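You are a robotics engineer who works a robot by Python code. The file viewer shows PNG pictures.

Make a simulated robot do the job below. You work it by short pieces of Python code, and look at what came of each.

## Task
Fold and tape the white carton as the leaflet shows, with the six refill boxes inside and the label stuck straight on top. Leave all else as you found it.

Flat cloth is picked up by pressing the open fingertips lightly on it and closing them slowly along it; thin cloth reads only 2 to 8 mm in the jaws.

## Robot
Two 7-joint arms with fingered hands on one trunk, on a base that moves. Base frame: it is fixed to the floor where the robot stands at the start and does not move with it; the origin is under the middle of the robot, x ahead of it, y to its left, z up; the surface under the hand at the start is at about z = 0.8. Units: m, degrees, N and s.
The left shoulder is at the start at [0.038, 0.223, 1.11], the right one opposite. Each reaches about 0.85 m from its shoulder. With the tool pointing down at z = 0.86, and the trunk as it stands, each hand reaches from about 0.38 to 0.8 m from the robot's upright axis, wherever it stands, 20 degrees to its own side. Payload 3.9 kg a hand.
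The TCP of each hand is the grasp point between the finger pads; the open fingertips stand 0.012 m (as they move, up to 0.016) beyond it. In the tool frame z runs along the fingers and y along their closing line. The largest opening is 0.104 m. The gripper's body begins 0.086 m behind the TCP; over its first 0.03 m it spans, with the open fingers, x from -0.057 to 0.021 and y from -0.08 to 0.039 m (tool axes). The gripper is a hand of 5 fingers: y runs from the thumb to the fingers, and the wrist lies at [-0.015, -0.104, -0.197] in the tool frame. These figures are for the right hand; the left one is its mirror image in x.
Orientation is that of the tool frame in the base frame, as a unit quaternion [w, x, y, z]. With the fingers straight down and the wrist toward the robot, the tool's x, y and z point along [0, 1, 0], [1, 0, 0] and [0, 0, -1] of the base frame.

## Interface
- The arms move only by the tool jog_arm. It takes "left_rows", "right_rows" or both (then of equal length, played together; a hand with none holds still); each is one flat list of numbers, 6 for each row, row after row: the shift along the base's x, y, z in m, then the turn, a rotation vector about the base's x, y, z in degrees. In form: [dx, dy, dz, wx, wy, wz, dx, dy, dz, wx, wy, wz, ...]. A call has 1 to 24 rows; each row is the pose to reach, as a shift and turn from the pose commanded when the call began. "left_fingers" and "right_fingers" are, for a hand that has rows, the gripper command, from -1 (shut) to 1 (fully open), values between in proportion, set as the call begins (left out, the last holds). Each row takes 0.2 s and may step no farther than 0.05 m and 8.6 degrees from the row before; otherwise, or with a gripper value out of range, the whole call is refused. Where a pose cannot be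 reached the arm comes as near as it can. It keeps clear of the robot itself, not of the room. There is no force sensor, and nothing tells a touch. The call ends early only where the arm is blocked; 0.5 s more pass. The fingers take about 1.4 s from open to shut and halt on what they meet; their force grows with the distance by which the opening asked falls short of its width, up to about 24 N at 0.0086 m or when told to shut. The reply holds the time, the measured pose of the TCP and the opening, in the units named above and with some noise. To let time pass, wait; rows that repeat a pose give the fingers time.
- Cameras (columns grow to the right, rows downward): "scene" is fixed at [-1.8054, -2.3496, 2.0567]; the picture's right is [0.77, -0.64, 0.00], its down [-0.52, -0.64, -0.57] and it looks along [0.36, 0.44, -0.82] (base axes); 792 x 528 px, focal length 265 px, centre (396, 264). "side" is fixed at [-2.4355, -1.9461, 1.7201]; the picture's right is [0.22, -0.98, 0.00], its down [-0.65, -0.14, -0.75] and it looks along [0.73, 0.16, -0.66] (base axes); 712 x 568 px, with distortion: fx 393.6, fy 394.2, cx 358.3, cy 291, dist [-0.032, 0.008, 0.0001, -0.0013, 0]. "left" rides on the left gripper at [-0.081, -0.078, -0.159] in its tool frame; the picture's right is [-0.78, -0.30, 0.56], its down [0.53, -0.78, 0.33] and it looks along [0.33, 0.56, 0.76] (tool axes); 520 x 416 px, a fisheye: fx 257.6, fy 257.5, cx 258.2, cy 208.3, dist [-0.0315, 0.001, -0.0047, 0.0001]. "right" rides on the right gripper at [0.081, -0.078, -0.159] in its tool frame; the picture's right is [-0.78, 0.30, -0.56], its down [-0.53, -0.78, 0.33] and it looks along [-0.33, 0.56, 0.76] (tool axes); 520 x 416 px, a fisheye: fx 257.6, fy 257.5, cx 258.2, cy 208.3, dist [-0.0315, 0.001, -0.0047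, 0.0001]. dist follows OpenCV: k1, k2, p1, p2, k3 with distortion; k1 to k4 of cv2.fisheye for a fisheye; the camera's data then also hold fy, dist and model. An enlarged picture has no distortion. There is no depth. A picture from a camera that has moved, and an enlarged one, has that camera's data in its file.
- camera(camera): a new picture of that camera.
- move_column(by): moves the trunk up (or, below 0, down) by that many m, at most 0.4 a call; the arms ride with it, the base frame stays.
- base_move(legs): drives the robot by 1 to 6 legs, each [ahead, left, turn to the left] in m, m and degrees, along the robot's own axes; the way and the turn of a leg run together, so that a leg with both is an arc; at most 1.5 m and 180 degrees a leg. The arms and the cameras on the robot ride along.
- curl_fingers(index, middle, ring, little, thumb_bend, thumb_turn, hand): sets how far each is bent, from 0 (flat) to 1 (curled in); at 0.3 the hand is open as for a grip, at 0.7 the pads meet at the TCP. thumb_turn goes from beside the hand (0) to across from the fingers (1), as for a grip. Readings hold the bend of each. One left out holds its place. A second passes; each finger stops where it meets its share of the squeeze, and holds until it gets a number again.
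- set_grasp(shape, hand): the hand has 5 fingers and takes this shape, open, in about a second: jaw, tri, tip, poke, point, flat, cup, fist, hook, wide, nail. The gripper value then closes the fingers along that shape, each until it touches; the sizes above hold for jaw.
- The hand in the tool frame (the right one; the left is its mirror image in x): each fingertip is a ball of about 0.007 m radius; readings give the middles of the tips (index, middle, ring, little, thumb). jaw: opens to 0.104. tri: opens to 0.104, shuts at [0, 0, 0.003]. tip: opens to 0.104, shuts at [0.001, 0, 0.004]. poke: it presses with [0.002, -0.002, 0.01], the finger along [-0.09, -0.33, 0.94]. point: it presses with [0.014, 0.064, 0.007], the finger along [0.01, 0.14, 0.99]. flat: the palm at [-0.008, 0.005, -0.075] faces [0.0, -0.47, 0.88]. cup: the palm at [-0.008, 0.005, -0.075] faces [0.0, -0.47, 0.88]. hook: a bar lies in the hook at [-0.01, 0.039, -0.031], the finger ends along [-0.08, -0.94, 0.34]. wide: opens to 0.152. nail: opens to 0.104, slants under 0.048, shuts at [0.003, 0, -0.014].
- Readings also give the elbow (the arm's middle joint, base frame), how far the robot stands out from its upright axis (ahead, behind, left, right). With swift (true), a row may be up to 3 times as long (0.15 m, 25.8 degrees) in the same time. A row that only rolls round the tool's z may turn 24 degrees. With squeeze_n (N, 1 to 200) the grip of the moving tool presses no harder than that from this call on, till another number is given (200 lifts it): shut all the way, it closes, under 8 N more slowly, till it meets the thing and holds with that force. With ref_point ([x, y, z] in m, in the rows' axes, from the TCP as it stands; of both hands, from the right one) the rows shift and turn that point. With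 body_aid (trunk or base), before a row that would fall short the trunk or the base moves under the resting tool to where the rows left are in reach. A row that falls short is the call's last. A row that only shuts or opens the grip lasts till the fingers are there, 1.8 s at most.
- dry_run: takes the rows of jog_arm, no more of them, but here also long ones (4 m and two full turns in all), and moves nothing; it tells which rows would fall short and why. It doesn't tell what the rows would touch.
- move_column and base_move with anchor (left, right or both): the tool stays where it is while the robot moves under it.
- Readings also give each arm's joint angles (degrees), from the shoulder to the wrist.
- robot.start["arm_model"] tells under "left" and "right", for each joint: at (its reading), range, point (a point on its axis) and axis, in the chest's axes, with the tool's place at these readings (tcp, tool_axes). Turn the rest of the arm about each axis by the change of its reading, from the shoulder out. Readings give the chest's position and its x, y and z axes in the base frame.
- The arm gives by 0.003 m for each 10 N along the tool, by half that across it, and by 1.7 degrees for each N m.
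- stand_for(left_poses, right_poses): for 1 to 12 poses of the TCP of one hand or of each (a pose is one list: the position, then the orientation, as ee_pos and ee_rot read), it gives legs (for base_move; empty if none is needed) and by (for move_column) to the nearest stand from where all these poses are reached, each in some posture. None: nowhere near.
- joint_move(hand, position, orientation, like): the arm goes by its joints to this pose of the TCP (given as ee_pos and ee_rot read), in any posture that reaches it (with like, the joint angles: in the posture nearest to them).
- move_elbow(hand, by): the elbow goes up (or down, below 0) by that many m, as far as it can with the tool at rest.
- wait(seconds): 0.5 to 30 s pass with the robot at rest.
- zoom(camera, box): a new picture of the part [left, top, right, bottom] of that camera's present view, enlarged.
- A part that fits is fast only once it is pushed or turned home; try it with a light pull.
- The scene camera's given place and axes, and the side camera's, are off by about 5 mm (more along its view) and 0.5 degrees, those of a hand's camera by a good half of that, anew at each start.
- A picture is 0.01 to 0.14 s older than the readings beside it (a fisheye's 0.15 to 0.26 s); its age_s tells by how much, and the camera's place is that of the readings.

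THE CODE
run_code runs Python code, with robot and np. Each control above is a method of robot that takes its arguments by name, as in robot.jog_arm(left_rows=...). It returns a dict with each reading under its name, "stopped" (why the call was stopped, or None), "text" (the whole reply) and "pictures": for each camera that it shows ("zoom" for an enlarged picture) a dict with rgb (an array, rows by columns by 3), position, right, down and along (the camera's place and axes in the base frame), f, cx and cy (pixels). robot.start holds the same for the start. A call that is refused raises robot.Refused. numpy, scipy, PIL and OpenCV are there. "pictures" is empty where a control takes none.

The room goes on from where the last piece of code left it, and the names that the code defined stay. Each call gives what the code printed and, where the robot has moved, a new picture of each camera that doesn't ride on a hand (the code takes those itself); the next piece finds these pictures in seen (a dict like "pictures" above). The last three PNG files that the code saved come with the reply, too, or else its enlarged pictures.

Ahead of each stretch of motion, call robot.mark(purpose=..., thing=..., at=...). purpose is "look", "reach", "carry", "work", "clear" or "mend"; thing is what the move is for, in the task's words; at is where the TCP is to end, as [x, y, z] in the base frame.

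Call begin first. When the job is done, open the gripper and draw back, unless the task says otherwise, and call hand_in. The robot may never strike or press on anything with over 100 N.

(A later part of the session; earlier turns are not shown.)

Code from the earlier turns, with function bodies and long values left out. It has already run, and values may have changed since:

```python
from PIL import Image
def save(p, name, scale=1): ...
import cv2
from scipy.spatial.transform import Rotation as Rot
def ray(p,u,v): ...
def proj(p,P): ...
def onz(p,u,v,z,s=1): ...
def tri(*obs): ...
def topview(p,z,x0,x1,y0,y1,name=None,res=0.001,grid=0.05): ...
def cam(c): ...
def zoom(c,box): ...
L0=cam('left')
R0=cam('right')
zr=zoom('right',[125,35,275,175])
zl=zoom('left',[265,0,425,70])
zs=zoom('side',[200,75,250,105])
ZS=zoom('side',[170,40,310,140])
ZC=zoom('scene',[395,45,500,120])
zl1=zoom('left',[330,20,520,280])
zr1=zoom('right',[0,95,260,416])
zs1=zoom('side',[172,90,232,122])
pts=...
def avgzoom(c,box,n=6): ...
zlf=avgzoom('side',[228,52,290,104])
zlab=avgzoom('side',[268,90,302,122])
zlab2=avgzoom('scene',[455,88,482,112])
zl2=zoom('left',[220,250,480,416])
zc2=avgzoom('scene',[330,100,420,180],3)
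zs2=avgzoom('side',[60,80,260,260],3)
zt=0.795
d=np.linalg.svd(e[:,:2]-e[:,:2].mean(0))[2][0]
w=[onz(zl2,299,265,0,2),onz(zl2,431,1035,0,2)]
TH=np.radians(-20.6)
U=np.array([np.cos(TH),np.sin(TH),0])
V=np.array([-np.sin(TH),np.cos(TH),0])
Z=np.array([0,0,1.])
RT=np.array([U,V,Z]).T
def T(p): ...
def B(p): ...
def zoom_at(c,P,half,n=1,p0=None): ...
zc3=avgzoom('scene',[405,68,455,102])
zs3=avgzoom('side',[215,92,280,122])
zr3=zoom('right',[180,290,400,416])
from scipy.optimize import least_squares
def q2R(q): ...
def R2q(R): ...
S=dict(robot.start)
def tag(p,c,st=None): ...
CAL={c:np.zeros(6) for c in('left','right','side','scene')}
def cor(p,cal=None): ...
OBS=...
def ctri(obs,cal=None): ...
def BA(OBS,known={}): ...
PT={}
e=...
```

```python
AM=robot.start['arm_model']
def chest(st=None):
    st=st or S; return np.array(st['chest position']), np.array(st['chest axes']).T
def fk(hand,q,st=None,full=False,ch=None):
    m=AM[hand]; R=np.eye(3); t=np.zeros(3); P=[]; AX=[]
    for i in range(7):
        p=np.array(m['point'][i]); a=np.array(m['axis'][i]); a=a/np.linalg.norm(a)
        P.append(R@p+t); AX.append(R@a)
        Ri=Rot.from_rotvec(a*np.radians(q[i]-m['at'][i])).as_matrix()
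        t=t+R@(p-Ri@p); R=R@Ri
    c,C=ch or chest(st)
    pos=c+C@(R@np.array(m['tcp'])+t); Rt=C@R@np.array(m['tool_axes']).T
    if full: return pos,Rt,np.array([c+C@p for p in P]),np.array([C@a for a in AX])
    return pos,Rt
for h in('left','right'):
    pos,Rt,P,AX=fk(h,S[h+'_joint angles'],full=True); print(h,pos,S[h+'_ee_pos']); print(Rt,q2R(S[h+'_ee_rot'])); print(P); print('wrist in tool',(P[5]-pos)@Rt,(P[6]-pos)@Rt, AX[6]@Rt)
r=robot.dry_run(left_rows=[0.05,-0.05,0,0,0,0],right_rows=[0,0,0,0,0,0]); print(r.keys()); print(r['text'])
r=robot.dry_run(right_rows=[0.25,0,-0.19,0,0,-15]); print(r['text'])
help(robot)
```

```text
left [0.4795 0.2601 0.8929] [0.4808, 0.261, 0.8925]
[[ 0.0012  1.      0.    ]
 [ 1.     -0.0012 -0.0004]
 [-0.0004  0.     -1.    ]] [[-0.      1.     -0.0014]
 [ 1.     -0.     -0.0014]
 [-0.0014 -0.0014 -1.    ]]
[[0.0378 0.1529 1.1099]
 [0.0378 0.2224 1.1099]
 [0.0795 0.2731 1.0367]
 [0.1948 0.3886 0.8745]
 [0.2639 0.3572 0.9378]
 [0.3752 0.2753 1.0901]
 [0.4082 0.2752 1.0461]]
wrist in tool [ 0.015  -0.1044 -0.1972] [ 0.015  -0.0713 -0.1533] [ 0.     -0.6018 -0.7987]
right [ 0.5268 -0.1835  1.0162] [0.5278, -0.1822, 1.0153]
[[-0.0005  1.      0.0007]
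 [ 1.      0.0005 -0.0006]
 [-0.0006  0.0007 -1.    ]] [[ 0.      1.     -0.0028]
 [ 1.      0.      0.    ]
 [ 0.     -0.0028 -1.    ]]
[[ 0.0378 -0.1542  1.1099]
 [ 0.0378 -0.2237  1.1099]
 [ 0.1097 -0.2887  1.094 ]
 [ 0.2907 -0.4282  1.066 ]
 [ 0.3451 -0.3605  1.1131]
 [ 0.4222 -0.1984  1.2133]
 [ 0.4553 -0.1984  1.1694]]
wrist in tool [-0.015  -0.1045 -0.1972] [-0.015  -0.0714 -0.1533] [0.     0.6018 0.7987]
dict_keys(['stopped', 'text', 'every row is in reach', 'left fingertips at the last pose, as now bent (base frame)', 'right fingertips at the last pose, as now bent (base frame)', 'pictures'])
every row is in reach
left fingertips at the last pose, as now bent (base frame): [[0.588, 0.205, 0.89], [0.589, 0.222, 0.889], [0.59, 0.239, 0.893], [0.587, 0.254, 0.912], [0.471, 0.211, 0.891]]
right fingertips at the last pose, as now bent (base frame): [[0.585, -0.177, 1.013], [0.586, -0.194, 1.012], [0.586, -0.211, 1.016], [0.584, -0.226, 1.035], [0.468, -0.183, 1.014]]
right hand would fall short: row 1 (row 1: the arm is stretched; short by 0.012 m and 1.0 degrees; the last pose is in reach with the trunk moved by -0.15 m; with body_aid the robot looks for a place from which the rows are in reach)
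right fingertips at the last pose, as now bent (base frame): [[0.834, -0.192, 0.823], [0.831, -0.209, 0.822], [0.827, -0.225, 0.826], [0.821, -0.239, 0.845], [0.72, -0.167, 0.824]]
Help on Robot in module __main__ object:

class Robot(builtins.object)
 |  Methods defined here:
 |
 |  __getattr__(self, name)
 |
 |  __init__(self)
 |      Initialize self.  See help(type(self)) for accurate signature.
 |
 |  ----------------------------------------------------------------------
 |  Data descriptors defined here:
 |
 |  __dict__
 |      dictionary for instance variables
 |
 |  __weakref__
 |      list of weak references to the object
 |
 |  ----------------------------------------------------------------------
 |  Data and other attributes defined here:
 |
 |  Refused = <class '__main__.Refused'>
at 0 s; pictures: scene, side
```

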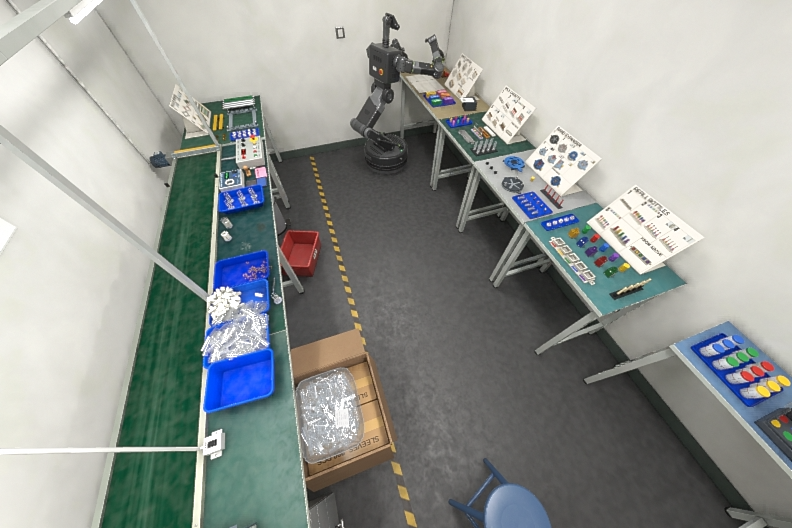

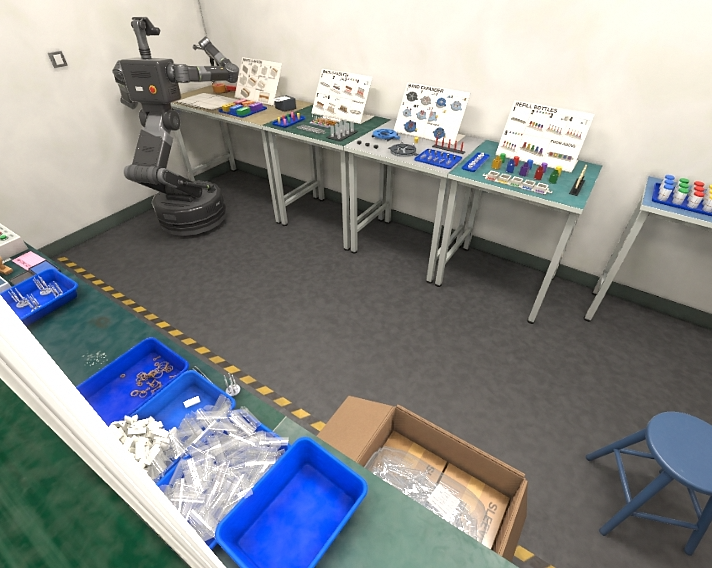

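```python
def nrm(v): v=np.asarray(v,float); return v/np.linalg.norm(v)
def Rv(axis,deg): return Rot.from_rotvec(nrm(axis)*np.radians(deg)).as_matrix()
FT=nrm([0,0.883,0.47]); NT=nrm([0,-0.47,0.883])
def Rflat(f,n):
    # table-frame finger direction f and palm normal n -> tool rotation in the table frame
    n=nrm(n); f=nrm(np.asarray(f,float)-np.dot(f,n)*n); x=np.cross(f,n)
    return np.array([x,f,n]).T@np.array([[1,0,0],FT,NT])
def ikstep(hand,q,pos,R,ch,qref=None,iters=60,wn=0.0):
    q=np.array(q,float); rng=np.array(AM[hand]['range'])
    for it in range(iters):
        p,Rt,P,AX=fk(hand,q,full=True,ch=ch)
        e=np.concatenate([pos-p,0.25*Rot.from_matrix(R@Rt.T).as_rotvec()])
        J=np.vstack([np.cross(AX,p-P).T,0.25*AX.T])
        Ji=J.T@np.linalg.inv(J@J.T+1e-5*np.eye(6)); dq=Ji@e
        if wn: dq+=(np.eye(7)-Ji@J)@(wn*np.radians(qref-q))
        m=np.abs(dq).max()
        if m>0.2: dq*=0.2/m
        q=np.clip(q+np.degrees(dq),rng[:,0],rng[:,1])
        if np.linalg.norm(e)<1e-4 and not wn: break
    return q,np.linalg.norm(e)
def stance(u,v,hd,z=1.113,pitch=5.57):
    Rz=RT@Rv([0,0,1],hd); return B([u,v,z]), Rz@Rv([0,1,0],pitch)
def simpath(hand,poses,ch,q0=None,show=True,every=1):
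    q=np.array(S[hand+'_joint angles'] if q0 is None else q0,float); out=[]
    for i,(p,R) in enumerate(poses):
        q,e=ikstep(hand,q,B(p),RT@R,ch); P=fk(hand,q,full=True,ch=ch)[2]; out.append(q)
        if show and (i%every==0 or i==len(poses)-1): print(i,np.round(q).astype(int),'err %.3f'%e,'elbow',T(P[3]).round(3),'wrist',T(P[5]).round(3))
    return q
def interp(a,b,n,ref=np.zeros(3),ease=False):
    (p0,R0),(p1,R1)=a,b; rv=Rot.from_matrix(R1@R0.T).as_rotvec(); out=[]
    r0=p0+R0@ref; r1=p1+R1@ref
    for i in range(1,n+1):
        s=i/n; R=Rot.from_rotvec(rv*s).as_matrix()@R0; out.append((r0+(r1-r0)*s-R@ref,R))
    return out
TIPF=np.array([0,0.106,-0.019])
def side_pose(hand,tip,alpha,lean=0,yaw=0):
    sg=1 if hand=='right' else -1
    R=Rv([0,0,1],yaw)@Rv([1,0,0],sg*lean)@Rflat([np.cos(np.radians(alpha)),0,-np.sin(np.radians(alpha))],[0,sg,0])
    ref=TIPF+np.array([-0.015*sg,0,0])
    return np.array(tip)-R@ref,R
for st_ in [(0.03,-0.09,20.6,1.23),(0.02,-0.05,0,1.23),(0.02,-0.07,10,1.2)]:
    ch=stance(*st_); print('---',st_)
    for h in('left','right'):
        q0=S[h+'_joint angles']; p,R=fk(h,q0,ch=ch); a=(T(p),RT.T@R); sg=1 if h=='left' else -1
        b=side_pose(h,[0.49,0.345 if h=='left' else -0.116,0.803],78)
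        c=side_pose(h,[0.49,0.1+sg*0.14,0.85],90)
        d=side_pose(h,[0.53,0.1+sg*0.14,0.94],0)
        simpath(h,interp(a,b,15)+interp(b,c,15)+interp(c,d,15),ch,every=1000,show=False)
        q=q0
        for x,y in((a,b),(b,c),(c,d)):
            q=simpath(h,interp(x,y,15),ch,q0=q,show=False); P=fk(h,q,full=True,ch=ch)[2]; print(h,np.round(q).astype(int),'elbow',T(P[3]).round(3),'wrist',T(P[5]).round(3))
```

```text
--- (0.03, -0.09, 20.6, 1.23)
left [  46    8    7   67   30 -109   66] elbow [0.181 0.254 0.992] wrist [0.434 0.403 1.067]
left [  52    6  -14   70   43 -115   93] elbow [0.209 0.25  1.016] wrist [0.49  0.298 1.119]
left [  5   4   7 102  86 -52  14] elbow [-0.007  0.163  0.9  ] wrist [0.261 0.298 0.94 ]
right [  26   42  -37  120 -134   78  -23] elbow [ 0.316 -0.445  0.997] wrist [ 0.434 -0.174  1.067]
right [  43   28  -39  107 -123   92  -20] elbow [ 0.373 -0.351  1.001] wrist [ 0.49  -0.098  1.12 ]
right [  96  -14 -147  119 -164  115   77] elbow [ 0.409 -0.092  1.212] wrist [ 0.219 -0.042  0.982]
--- (0.02, -0.05, 0, 1.23)
left [  26   18   24   91   38 -115   75] elbow [0.185 0.281 0.944] wrist [0.434 0.403 1.067]
left [  35   26   -4   93   57 -115  109] elbow [0.221 0.317 0.981] wrist [0.49  0.298 1.119]
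left [-16  13  15 115  97 -34  13] elbow [-0.038  0.249  0.922] wrist [0.261 0.298 0.94 ]
right [  39   24  -45  104 -131   83  -41] elbow [ 0.24  -0.391  0.98 ] wrist [ 0.434 -0.174  1.067]
right [  51    9  -46   89 -124   94  -35] elbow [ 0.302 -0.309  1.01 ] wrist [ 0.49  -0.098  1.12 ]
right [ 101  -23 -147  113 -164  106   79] elbow [ 0.356 -0.135  1.241] wrist [ 0.229 -0.03   0.986]
--- (0.02, -0.07, 10, 1.2)
left [  38   16   12   82   38 -115   76] elbow [0.185 0.282 0.943] wrist [0.434 0.403 1.067]
left [  48   21  -16   83   58 -115  107] elbow [0.219 0.307 0.985] wrist [0.49  0.298 1.119]
left [ -5  18   5 113  89 -35  24] elbow [-0.034  0.253  0.888] wrist [0.261 0.298 0.94 ]
right [  37   32  -40  114 -130   85  -31] elbow [ 0.283 -0.415  0.962] wrist [ 0.434 -0.174  1.067]
right [  51   17  -42   99 -122   97  -26] elbow [ 0.343 -0.326  0.985] wrist [ 0.49  -0.098  1.12 ]
right [ 105  -21 -147  120 -164  112   79] elbow [ 0.371 -0.106  1.231] wrist [ 0.219 -0.042  0.977]
at 0 s; pictures: none, as the robot has not moved
```

```python
def upd(r,quiet=False):
    for k,v in r.items():
        if k not in('pictures','text'): S[k]=v
    if r.get('stopped'): print('STOPPED:',r['stopped'])
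    return r
def pose(h): return T(S[h+'_ee_pos']), RT.T@q2R(S[h+'_ee_rot'])
def tips(h):
    p,R=pose(h); return p+np.array(S[h+'_fingertips'])@R.T
def status(hs=('left','right'),tp=True):
    for h in hs:
        p,R=pose(h); print(h,'tcp',p.round(4),'q',np.round(S[h+'_joint angles']).astype(int),'elbow',T(S[h+'_elbow']).round(3),'bend',S[h+'_bend'],'w',S[h+'_grip_width'])
        if tp: print('   tips',tips(h).round(4).tolist())
    x,y,hd=S['robot x, y, heading']; print('t',S['t'],'robot',T([x,y,0])[:2].round(3),round(hd+20.6,1),'chest',T(S['chest position']).round(3),'pitch',round(np.degrees(np.arcsin(-S['chest axes'][0][2])),1),S['trunk travel left (down, up)'])
def cam(c):
    r=robot.camera(camera=c); return tag(r['pictures'][c],c)
def zoom(c,box): return tag(robot.zoom(camera=c,box=[int(round(b)) for b in box])['pictures']['zoom'],c)
def mark(purpose,thing,at): robot.mark(purpose=purpose,thing=thing,at=[round(float(x),3) for x in B(at)])
mark('reach','white carton',[0.47,0.27,0.99])
r=upd(robot.base_move(legs=[[-0.006,-0.073,-10.6]])); print(r['text'][:200])
r=upd(robot.move_column(by=0.10))
r=upd(robot.set_grasp(shape='flat',hand='left'))
r=upd(robot.set_grasp(shape='flat',hand='right'))
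status(); print(S['left_fingertips'],S['right_fingertips'])
save(cam('left'),'a.png',1.5); save(cam('right'),'b.png',1.5)
```

```text
t: 1.6
left_ee_pos: [0.508, 0.0929, 0.892]
left_ee_rot: [-0.002, 0.77, 0.638, 0.0]
left_grip_width: 0.1039
left_shape: jaw
left_bend: [0.3, 0.3, 0.3, 0.3, 0.3, 0.97]
left_fingertips: [[-0.0059, 0.0575
left tcp [0.4418 0.2672 0.9913] q [  33   32  -13  117   31 -102   25] elbow [0.125 0.347 0.991] bend [0.02, 0.0, 0.0, 0.01, 0.7, 0.0] w 0.0001
   tips [[0.5351, 0.2725, 1.0108], [0.5438, 0.2955, 1.0101], [0.5325, 0.3168, 1.0147], [0.5066, 0.3341, 1.0266], [0.504, 0.237, 1.038]]
right tcp [ 0.5644 -0.1625  1.1142] q [  87   43  -67  104 -119   90 -126] elbow [ 0.349 -0.455  1.207] bend [0.02, 0.01, 0.03, 0.04, 0.32, 0.11] w 0.0
   tips [[0.6532, -0.1354, 1.1337], [0.6692, -0.1548, 1.1322], [0.6637, -0.1776, 1.1342], [0.6455, -0.2024, 1.1458], [0.6067, -0.1058, 1.1591]]
t 5.2 robot [ 0.016 -0.074] 10.1 chest [-0.01  -0.077  1.215] pitch 1.0 [-0.329, 0.062]
[[-0.0109, 0.0927, -0.0199], [0.0103, 0.1052, -0.0192], [0.0332, 0.0977, -0.0239], [0.0547, 0.0752, -0.0357], [-0.0406, 0.0559, -0.0469]] [[0.0114, 0.0921, -0.0199], [-0.0104, 0.1045, -0.0184], [-0.032, 0.0952, -0.0203], [-0.0533, 0.0729, -0.0318], [0.0485, 0.0513, -0.0452]]
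at 5 s; pictures: scene, side, a.png, b.png
```

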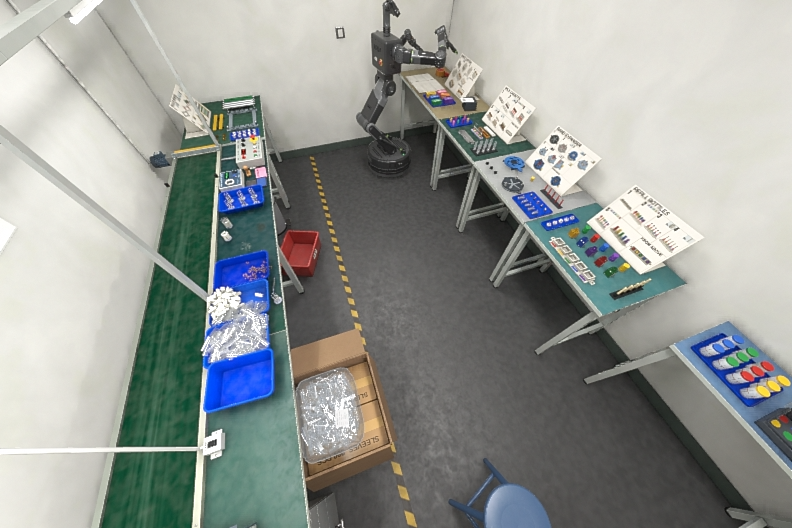

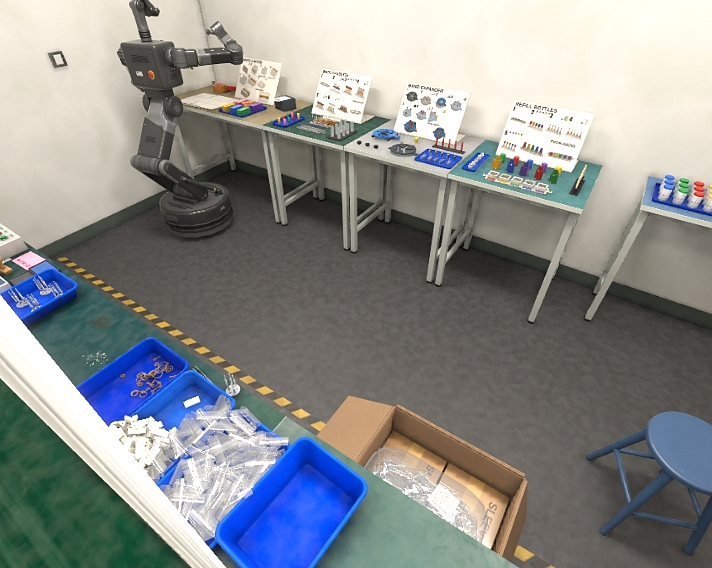

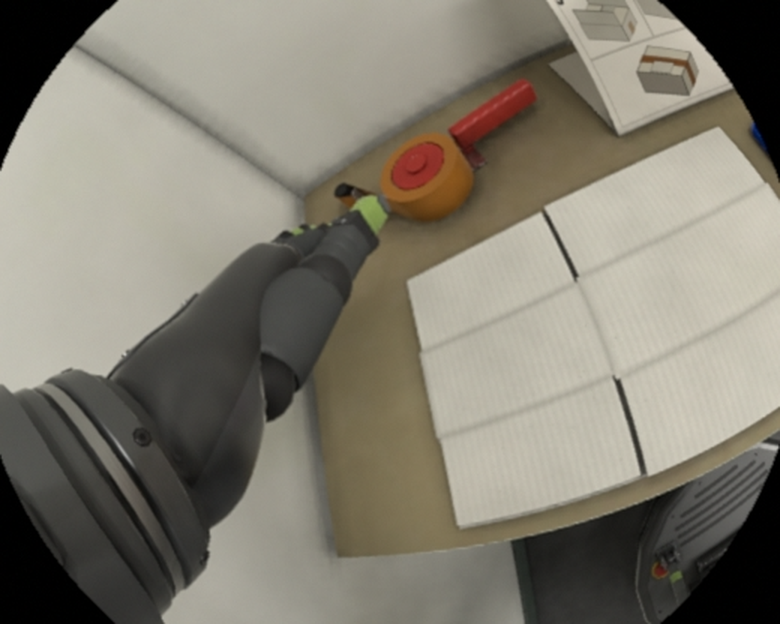

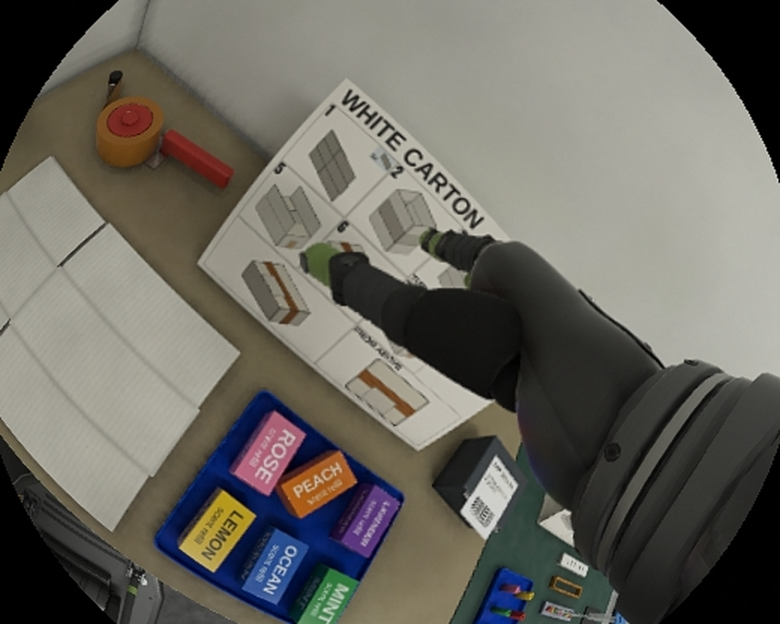

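```python
from scipy.interpolate import PchipInterpolator
CMD={}
def sync(*hs):
    for h in hs or ('left','right'): CMD[h]=pose(h)
sync()
def curve(wps,ref=np.zeros(3),N=400):
    # smooth curve through the poses wps; returns dense poses
    ref=np.asarray(ref,float)
    P=np.array([p+R@ref for p,R in wps]); Q=[]
    for p,R in wps:
        q=Rot.from_matrix(R).as_quat()
        if Q and np.dot(q,Q[-1])<0: q=-q
        Q.append(q)
    Q=np.array(Q)
    d=[max(np.linalg.norm(P[i+1]-P[i])/0.05,np.degrees(Rot.from_matrix(wps[i+1][1]@wps[i][1].T).magnitude())/8.6,1e-4) for i in range(len(wps)-1)]
    s=np.concatenate([[0],np.cumsum(d)]); ss=np.linspace(0,s[-1],N)
    Pp=PchipInterpolator(s,P)(ss); Qq=PchipInterpolator(s,Q)(ss); Rs=Rot.from_quat(Qq).as_matrix()
    return [(Pp[i]-Rs[i]@ref,Rs[i]) for i in range(N)]
def arclen(dense,step,ang):
    P=np.array([p for p,R in dense]); Rs=Rot.from_matrix(np.array([R for p,R in dense]))
    d=np.maximum(np.linalg.norm(np.diff(P,axis=0),axis=1)/step,np.degrees((Rs[1:]*Rs[:-1].inv()).magnitude())/ang)
    return np.concatenate([[0],np.cumsum(d)])
def ease(n,e=1.5):
    t=np.arange(n)+0.5; w=np.minimum(1,np.minimum(t+0.3,n-t+0.3)/(e+0.5)); return np.cumsum(w)/w.sum(),w.sum()
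def plan(wp,step=0.04,ang=7.2,refs={},n=None):
    dense={h:curve([CMD[h]]+list(w),refs.get(h,np.zeros(3))) for h,w in wp.items()}
    L={h:arclen(d,step,ang) for h,d in dense.items()}; Lm=max(l[-1] for l in L.values())
    if n is None:
        n=1
        while ease(n)[1]<Lm: n+=1
    s=ease(n)[0]; out={}
    for h in wp:
        idx=np.clip(np.searchsorted(L[h],s*L[h][-1]-1e-9),0,len(L[h])-1); out[h]=[dense[h][i] for i in idx]; out[h][-1]=dense[h][-1]
    return out
def torows(h,poses,c0=None):
    p0,R0=c0 or CMD[h]; rows=[]
    for p,R in poses: rows+=list(B(p-p0))+list(B(np.degrees(Rot.from_matrix(R@R0.T).as_rotvec())))
    return [round(float(x),5) for x in rows]
def dry(paths):
    n=len(next(iter(paths.values()))); idx=np.unique(np.round(np.linspace(0,n-1,min(n,24))).astype(int))
    r=robot.dry_run(**{h+'_rows':torows(h,[ps[i] for i in idx]) for h,ps in paths.items()})
    print('dry:',' | '.join(l for l in r['text'].split('\n') if 'fingertips' not in l)); return r
def play(paths,**kw):
    n=len(next(iter(paths.values()))); k=int(np.ceil(n/24)); m=int(np.ceil(n/k))
    for i in range(0,n,m):
        args={h+'_rows':torows(h,ps[i:i+m]) for h,ps in paths.items()}
        r=upd(robot.jog_arm(**args,**kw))
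        for h,ps in paths.items(): CMD[h]=ps[i:i+m][-1]
        extra=[l for l in r['text'].split('\n') if l.split(':')[0] not in robot.start and not l.startswith('at ')]
        if extra: print('NOTE',extra)
        if r.get('stopped'): break
    return r
def err(*hs):
    for h in hs or ('left','right'):
        p,R=pose(h); print(h,'dev mm',((p-CMD[h][0])*1000).round(1),'deg',np.degrees(Rot.from_matrix(R@CMD[h][1].T).as_rotvec()).round(2))
def go(wp,step=0.04,ang=7.2,refs={},**kw):
    r=play(plan(wp,step,ang,refs),**kw); return r
def MID(h): return np.array([-0.021 if h=='right' else 0.0217,0.1005,-0.020])   # between middle and ring tips, flat hand
def side_pose(hand,tip,alpha,lean=0,yaw=0):
    sg=1 if hand=='right' else -1
    R=Rv([0,0,1],yaw)@Rv([1,0,0],sg*lean)@Rflat([np.cos(np.radians(alpha)),0,-np.sin(np.radians(alpha))],[0,sg,0])
    return np.array(tip)-R@MID(hand),R
TIPREF={h:MID(h) for h in('left','right')}
pl=side_pose('left',[0.493,0.356,0.835],67,6); pr=side_pose('right',[0.493,-0.127,0.835],67,6)
for h,p in(('left',pl),('right',pr)):
    print(h,(p[0]+np.array(S[h+'_fingertips'])@p[1].T).round(4)); print('wrist',p[0]+p[1]@[0,-0.104,-0.197])
paths=plan({'left':[pl],'right':[pr]},refs=TIPREF); print(len(paths['left']))
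dry(paths)
for h in paths: simpath(h,paths[h],chest(),every=5)
```

```text
left [[0.5203 0.3543 0.8543]
 [0.5053 0.3575 0.8351]
 [0.4807 0.3581 0.8342]
 [0.451  0.3595 0.8492]
 [0.53   0.3663 0.9065]]
wrist [0.4099 0.4421 1.0785]
right [[ 0.5199 -0.125   0.8548]
 [ 0.5044 -0.1275  0.8351]
 [ 0.481  -0.1248  0.8354]
 [ 0.4516 -0.126   0.8501]
 [ 0.5354 -0.1343  0.9127]]
wrist [ 0.4093 -0.2131  1.0783]
17
dry: every row is in reach
0 [  33   31  -13  116   31 -102   26] err 0.000 elbow [0.125 0.342 0.987] wrist [0.339 0.266 1.188]
5 [  33   24   -4  106   35 -108   42] err 0.000 elbow [0.139 0.31  0.971] wrist [0.367 0.302 1.171]
10 [  34   19    7   94   39 -110   55] err 0.000 elbow [0.153 0.287 0.966] wrist [0.39  0.363 1.138]
15 [  35   16   19   78   42 -109   66] err 0.000 elbow [0.162 0.279 0.968] wrist [0.396 0.436 1.079]
16 [  35   16   20   76   42 -108   67] err 0.000 elbow [0.162 0.28  0.969] wrist [0.396 0.442 1.073]
0 [  86   43  -67  104 -119   90 -122] err 0.000 elbow [ 0.35  -0.454  1.201] wrist [ 0.462 -0.192  1.306]
5 [  74   41  -64  110 -119   89  -86] err 0.000 elbow [ 0.346 -0.447  1.149] wrist [ 0.441 -0.174  1.243]
10 [  60   42  -59  114 -122   80  -55] err 0.000 elbow [ 0.321 -0.456  1.093] wrist [ 0.427 -0.184  1.175]
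15 [  41   45  -54  116 -130   64  -28] err 0.000 elbow [ 0.266 -0.479  1.036] wrist [ 0.399 -0.21   1.082]
16 [  39   45  -53  116 -131   62  -26] err 0.000 elbow [ 0.26  -0.481  1.032] wrist [ 0.395 -0.212  1.073]
at 5 s; pictures: scene, side
```

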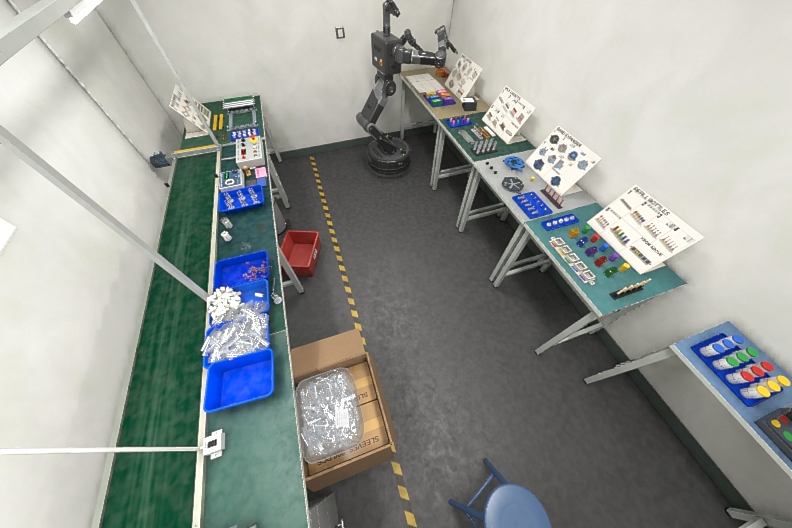

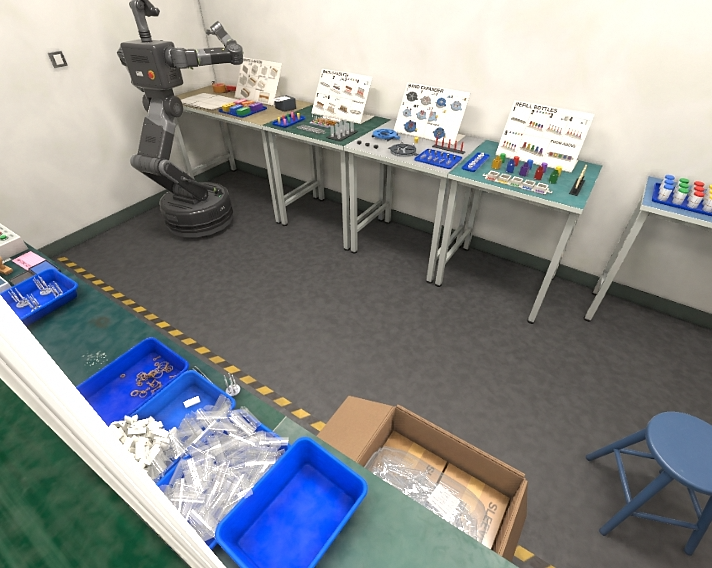

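```python
print('tray rim',T(onz(cor(zr3),250,575,0.81,2.4)),T(onz(cor(zr3),60,890,0.81,2.4)))
# free pictures for later calibration from this pose
L1=zoom('left',[200,40,420,240]); R1=zoom('right',[0,20,220,240]); R1b=zoom('right',[80,230,380,416])
pl=side_pose('left',[0.493,0.352,0.825],67,0); pr=side_pose('right',[0.493,-0.123,0.825],67,5)
mark('reach','white carton',pr[0])
pl0=side_pose('left',[0.495,0.345,0.88],62,0); pr0=side_pose('right',[0.50,-0.123,0.90],62,5)
go({'left':[pl],'right':[pr]},refs=TIPREF)
status(); err()
Lp=cam('left'); Rp=cam('right')
Image.fromarray(np.hstack([Lp['rgb'],Rp['rgb']])).resize((1560,624),Image.LANCZOS).save('a.png')
z=zoom('side',[165,30,285,130]); save(z,'b.png',1.5)
```

```text
tray rim [ 0.4954 -0.1384  0.81  ] [ 0.4078 -0.1406  0.81  ]
NOTE ["left joints allow a turn about the tool's z of: [130.0, -70.0]", "right joints allow a turn about the tool's z of: [360.0, -30.0]"]
left tcp [0.4823 0.286  0.9084] q [  31   22    8   82   49 -101   74] elbow [0.129 0.307 0.963] bend [0.02, 0.0, 0.0, 0.01, 0.7, 0.0] w 0.0001
   tips [[0.5208, 0.3471, 0.846], [0.5057, 0.3525, 0.8273], [0.4811, 0.3531, 0.8265], [0.4514, 0.353, 0.8415], [0.5305, 0.3536, 0.8992]]
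right tcp [ 0.4802 -0.0643  0.9128] q [  39   44  -54  116 -133   64  -25] elbow [ 0.264 -0.473  1.031] bend [0.02, 0.0, 0.0, 0.01, 0.7, 0.0] w 0.0
   tips [[0.5185, -0.1205, 0.8455], [0.5042, -0.1242, 0.825], [0.479, -0.1242, 0.8245], [0.4477, -0.1253, 0.8401], [0.5274, -0.1309, 0.8981]]
t 9.8 robot [ 0.016 -0.074] 10.1 chest [-0.012 -0.077  1.216] pitch 0.9 [-0.329, 0.062]
left dev mm [ 0.3 -1.1  1.9] deg [ 0.1   0.05 -0.13]
right dev mm [-1.1  1.2  1.2] deg [-0.04  0.08 -0.15]
at 10 s; pictures: scene, side, a.png, b.png
```

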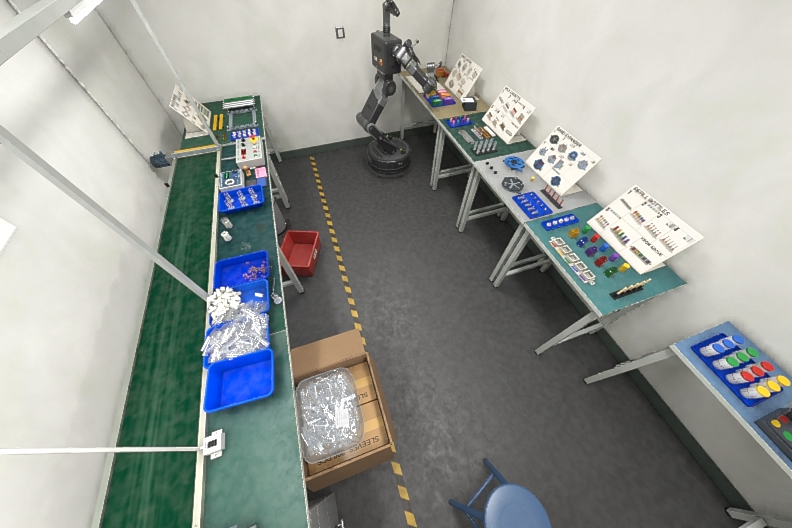

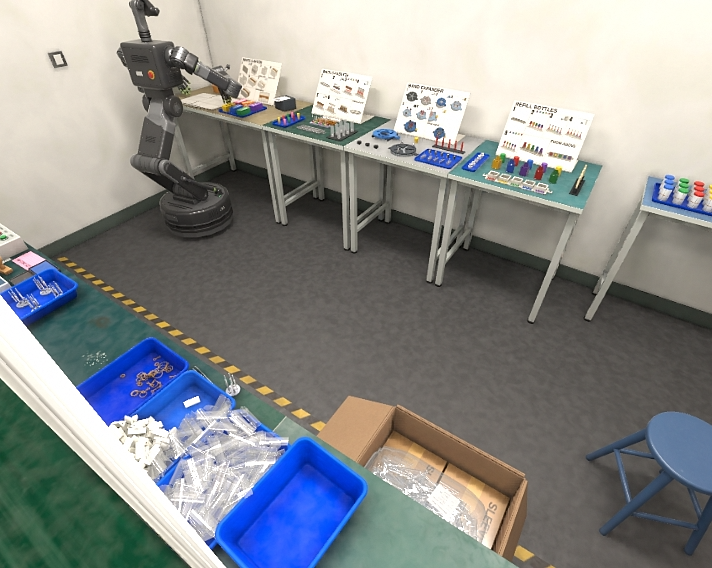

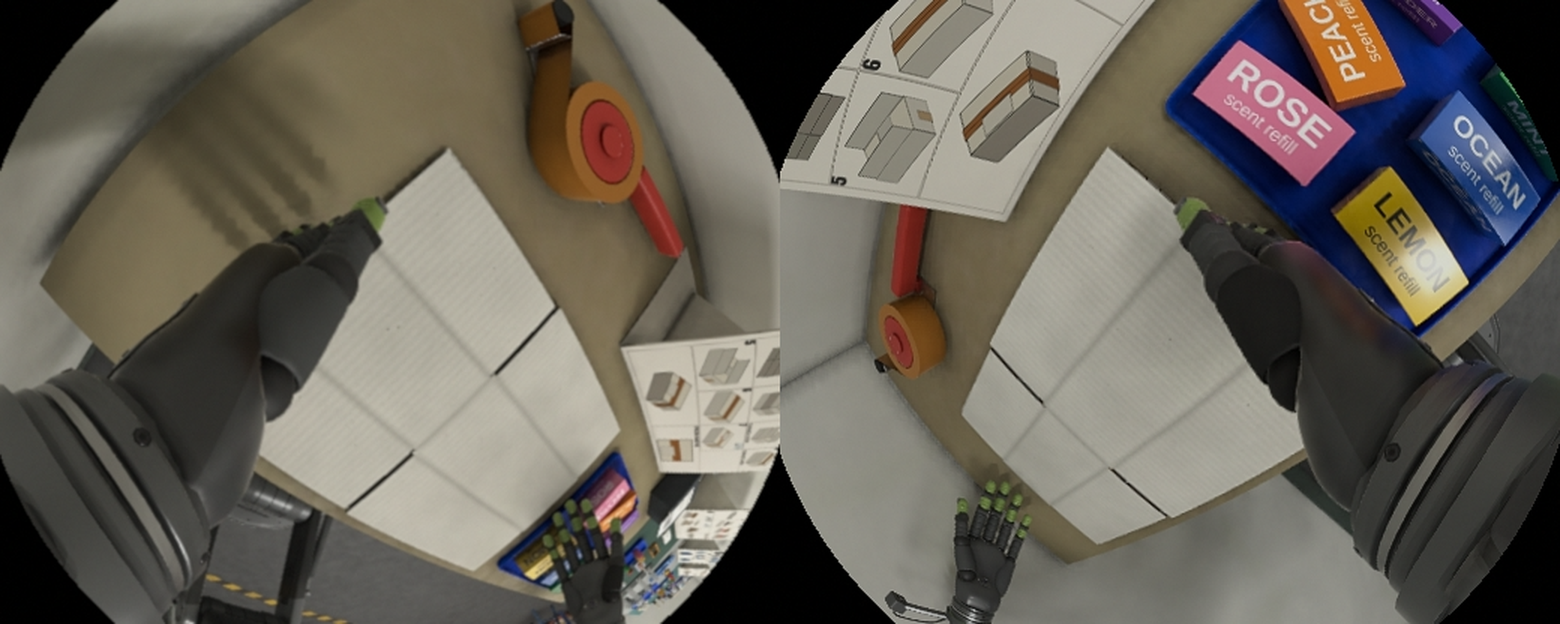

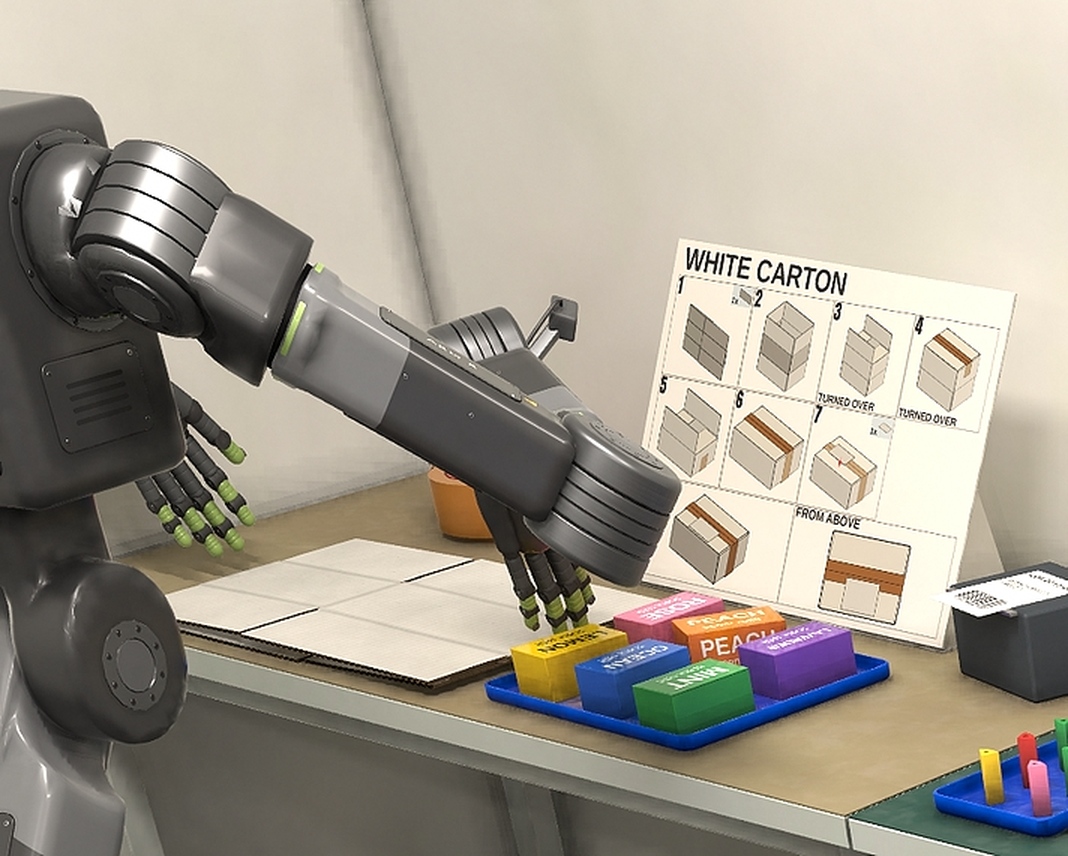

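```python
r=robot.camera(camera='left'); print(r.keys(), r['text'])
def zoom_at(c,Pt,half,n=1):
    p0=cor(cam(c)); uv=proj(p0,B(Pt)); H,W=p0['rgb'].shape[:2]
    u=np.clip(uv[0],half,W-half); v=np.clip(uv[1],half,H-half)
    return avgzoom(c,[u-half,v-half,u+half,v+half],n)
def draw(p,name=None,pts=(),lines=(),scale=2,up=False):
    q=cor(p); im=np.array(Image.fromarray(np.asarray(p['rgb']).astype(np.uint8)).resize((int(p['rgb'].shape[1]*scale),int(p['rgb'].shape[0]*scale)),Image.LANCZOS))
    f=lambda P:(proj(q,B(P))+0.5)*scale-0.5
    for P in pts:
        uv=f(P)
        if np.all(np.abs(uv)<5000): cv2.circle(im,tuple(int(round(x)) for x in uv),3,(255,0,0),-1,cv2.LINE_AA)
    for ln in lines:
        ln=np.asarray(ln,float)
        for a,b in zip(ln[:-1],ln[1:]):
            uv=f(np.linspace(a,b,12))
            if np.all(np.abs(uv)<5000): cv2.polylines(im,[np.round(uv*8).astype(np.int32)],False,(0,200,255),1,cv2.LINE_AA,3)
    if name: Image.fromarray(im).save(name)
    return im
known=[PT[k] for k in PT if not k.startswith('label')]
L2=zoom_at('left',[0.52,-0.1,0.83],70); R2=zoom_at('right',[0.52,0.33,0.83],70)
draw(L2,'a.png',list(tips('right'))+known); draw(R2,'b.png',list(tips('left'))+known)
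```

```text
dict_keys(['stopped', 'text', 'taken', 'pictures']) taken
at 10 s; pictures: a.png, b.png
```

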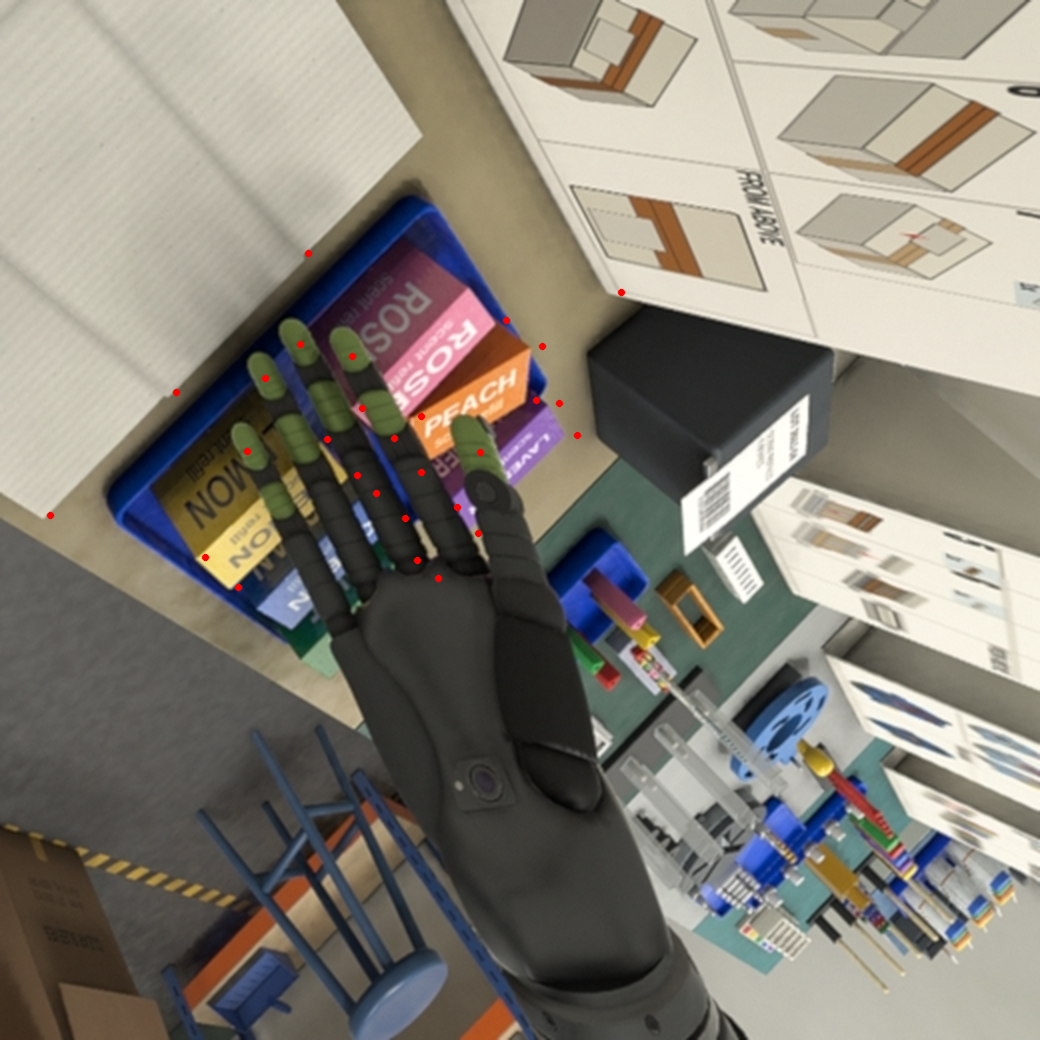

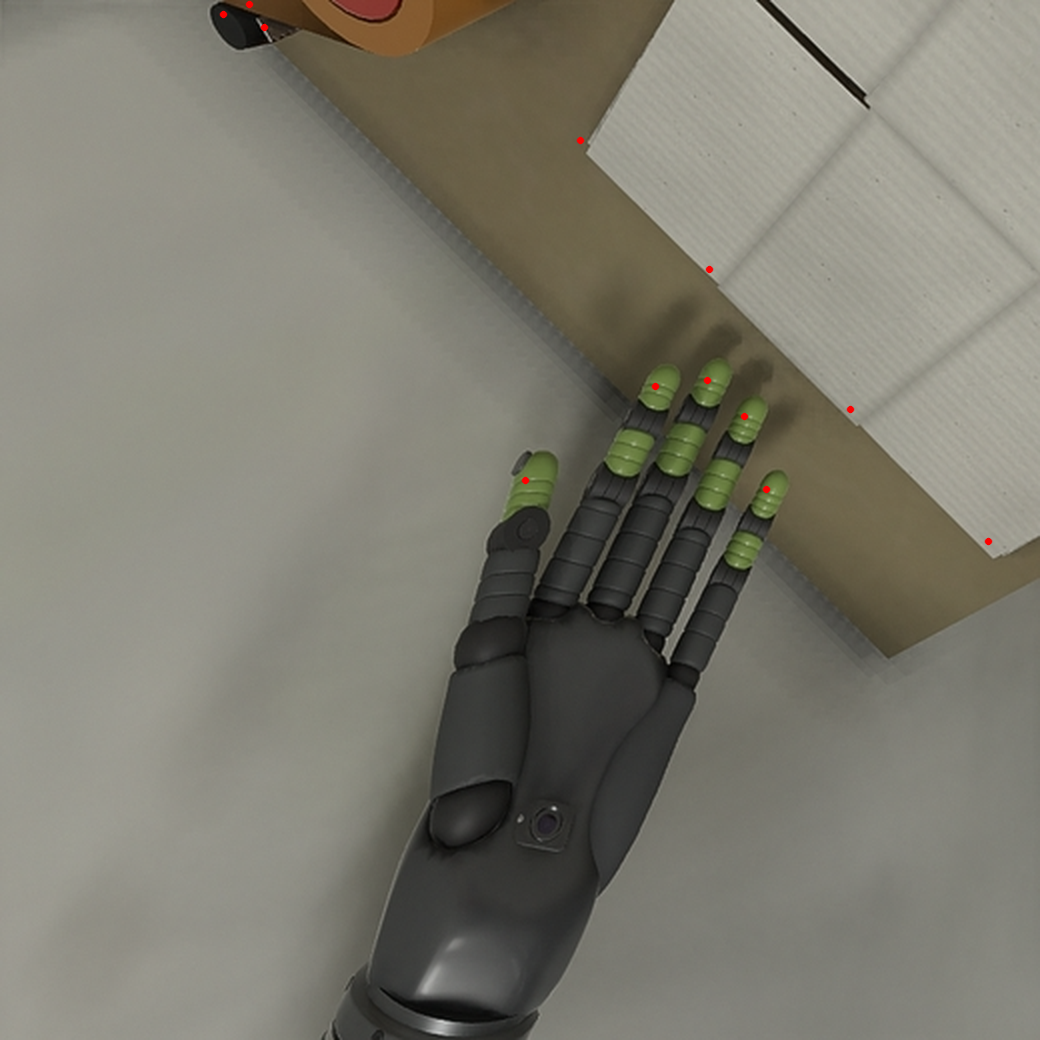

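```python
known=[PT[k] for k in PT]
L3=zoom_at('left',[0.72,0.27,0.81],85); R3=zoom_at('right',[0.58,-0.15,0.81],105)
draw(L3,'a.png',known); draw(R3,'b.png',known); draw(R1b,'c.png',known)
```

```text
at 10 s; pictures: a.png, b.png, c.png
```

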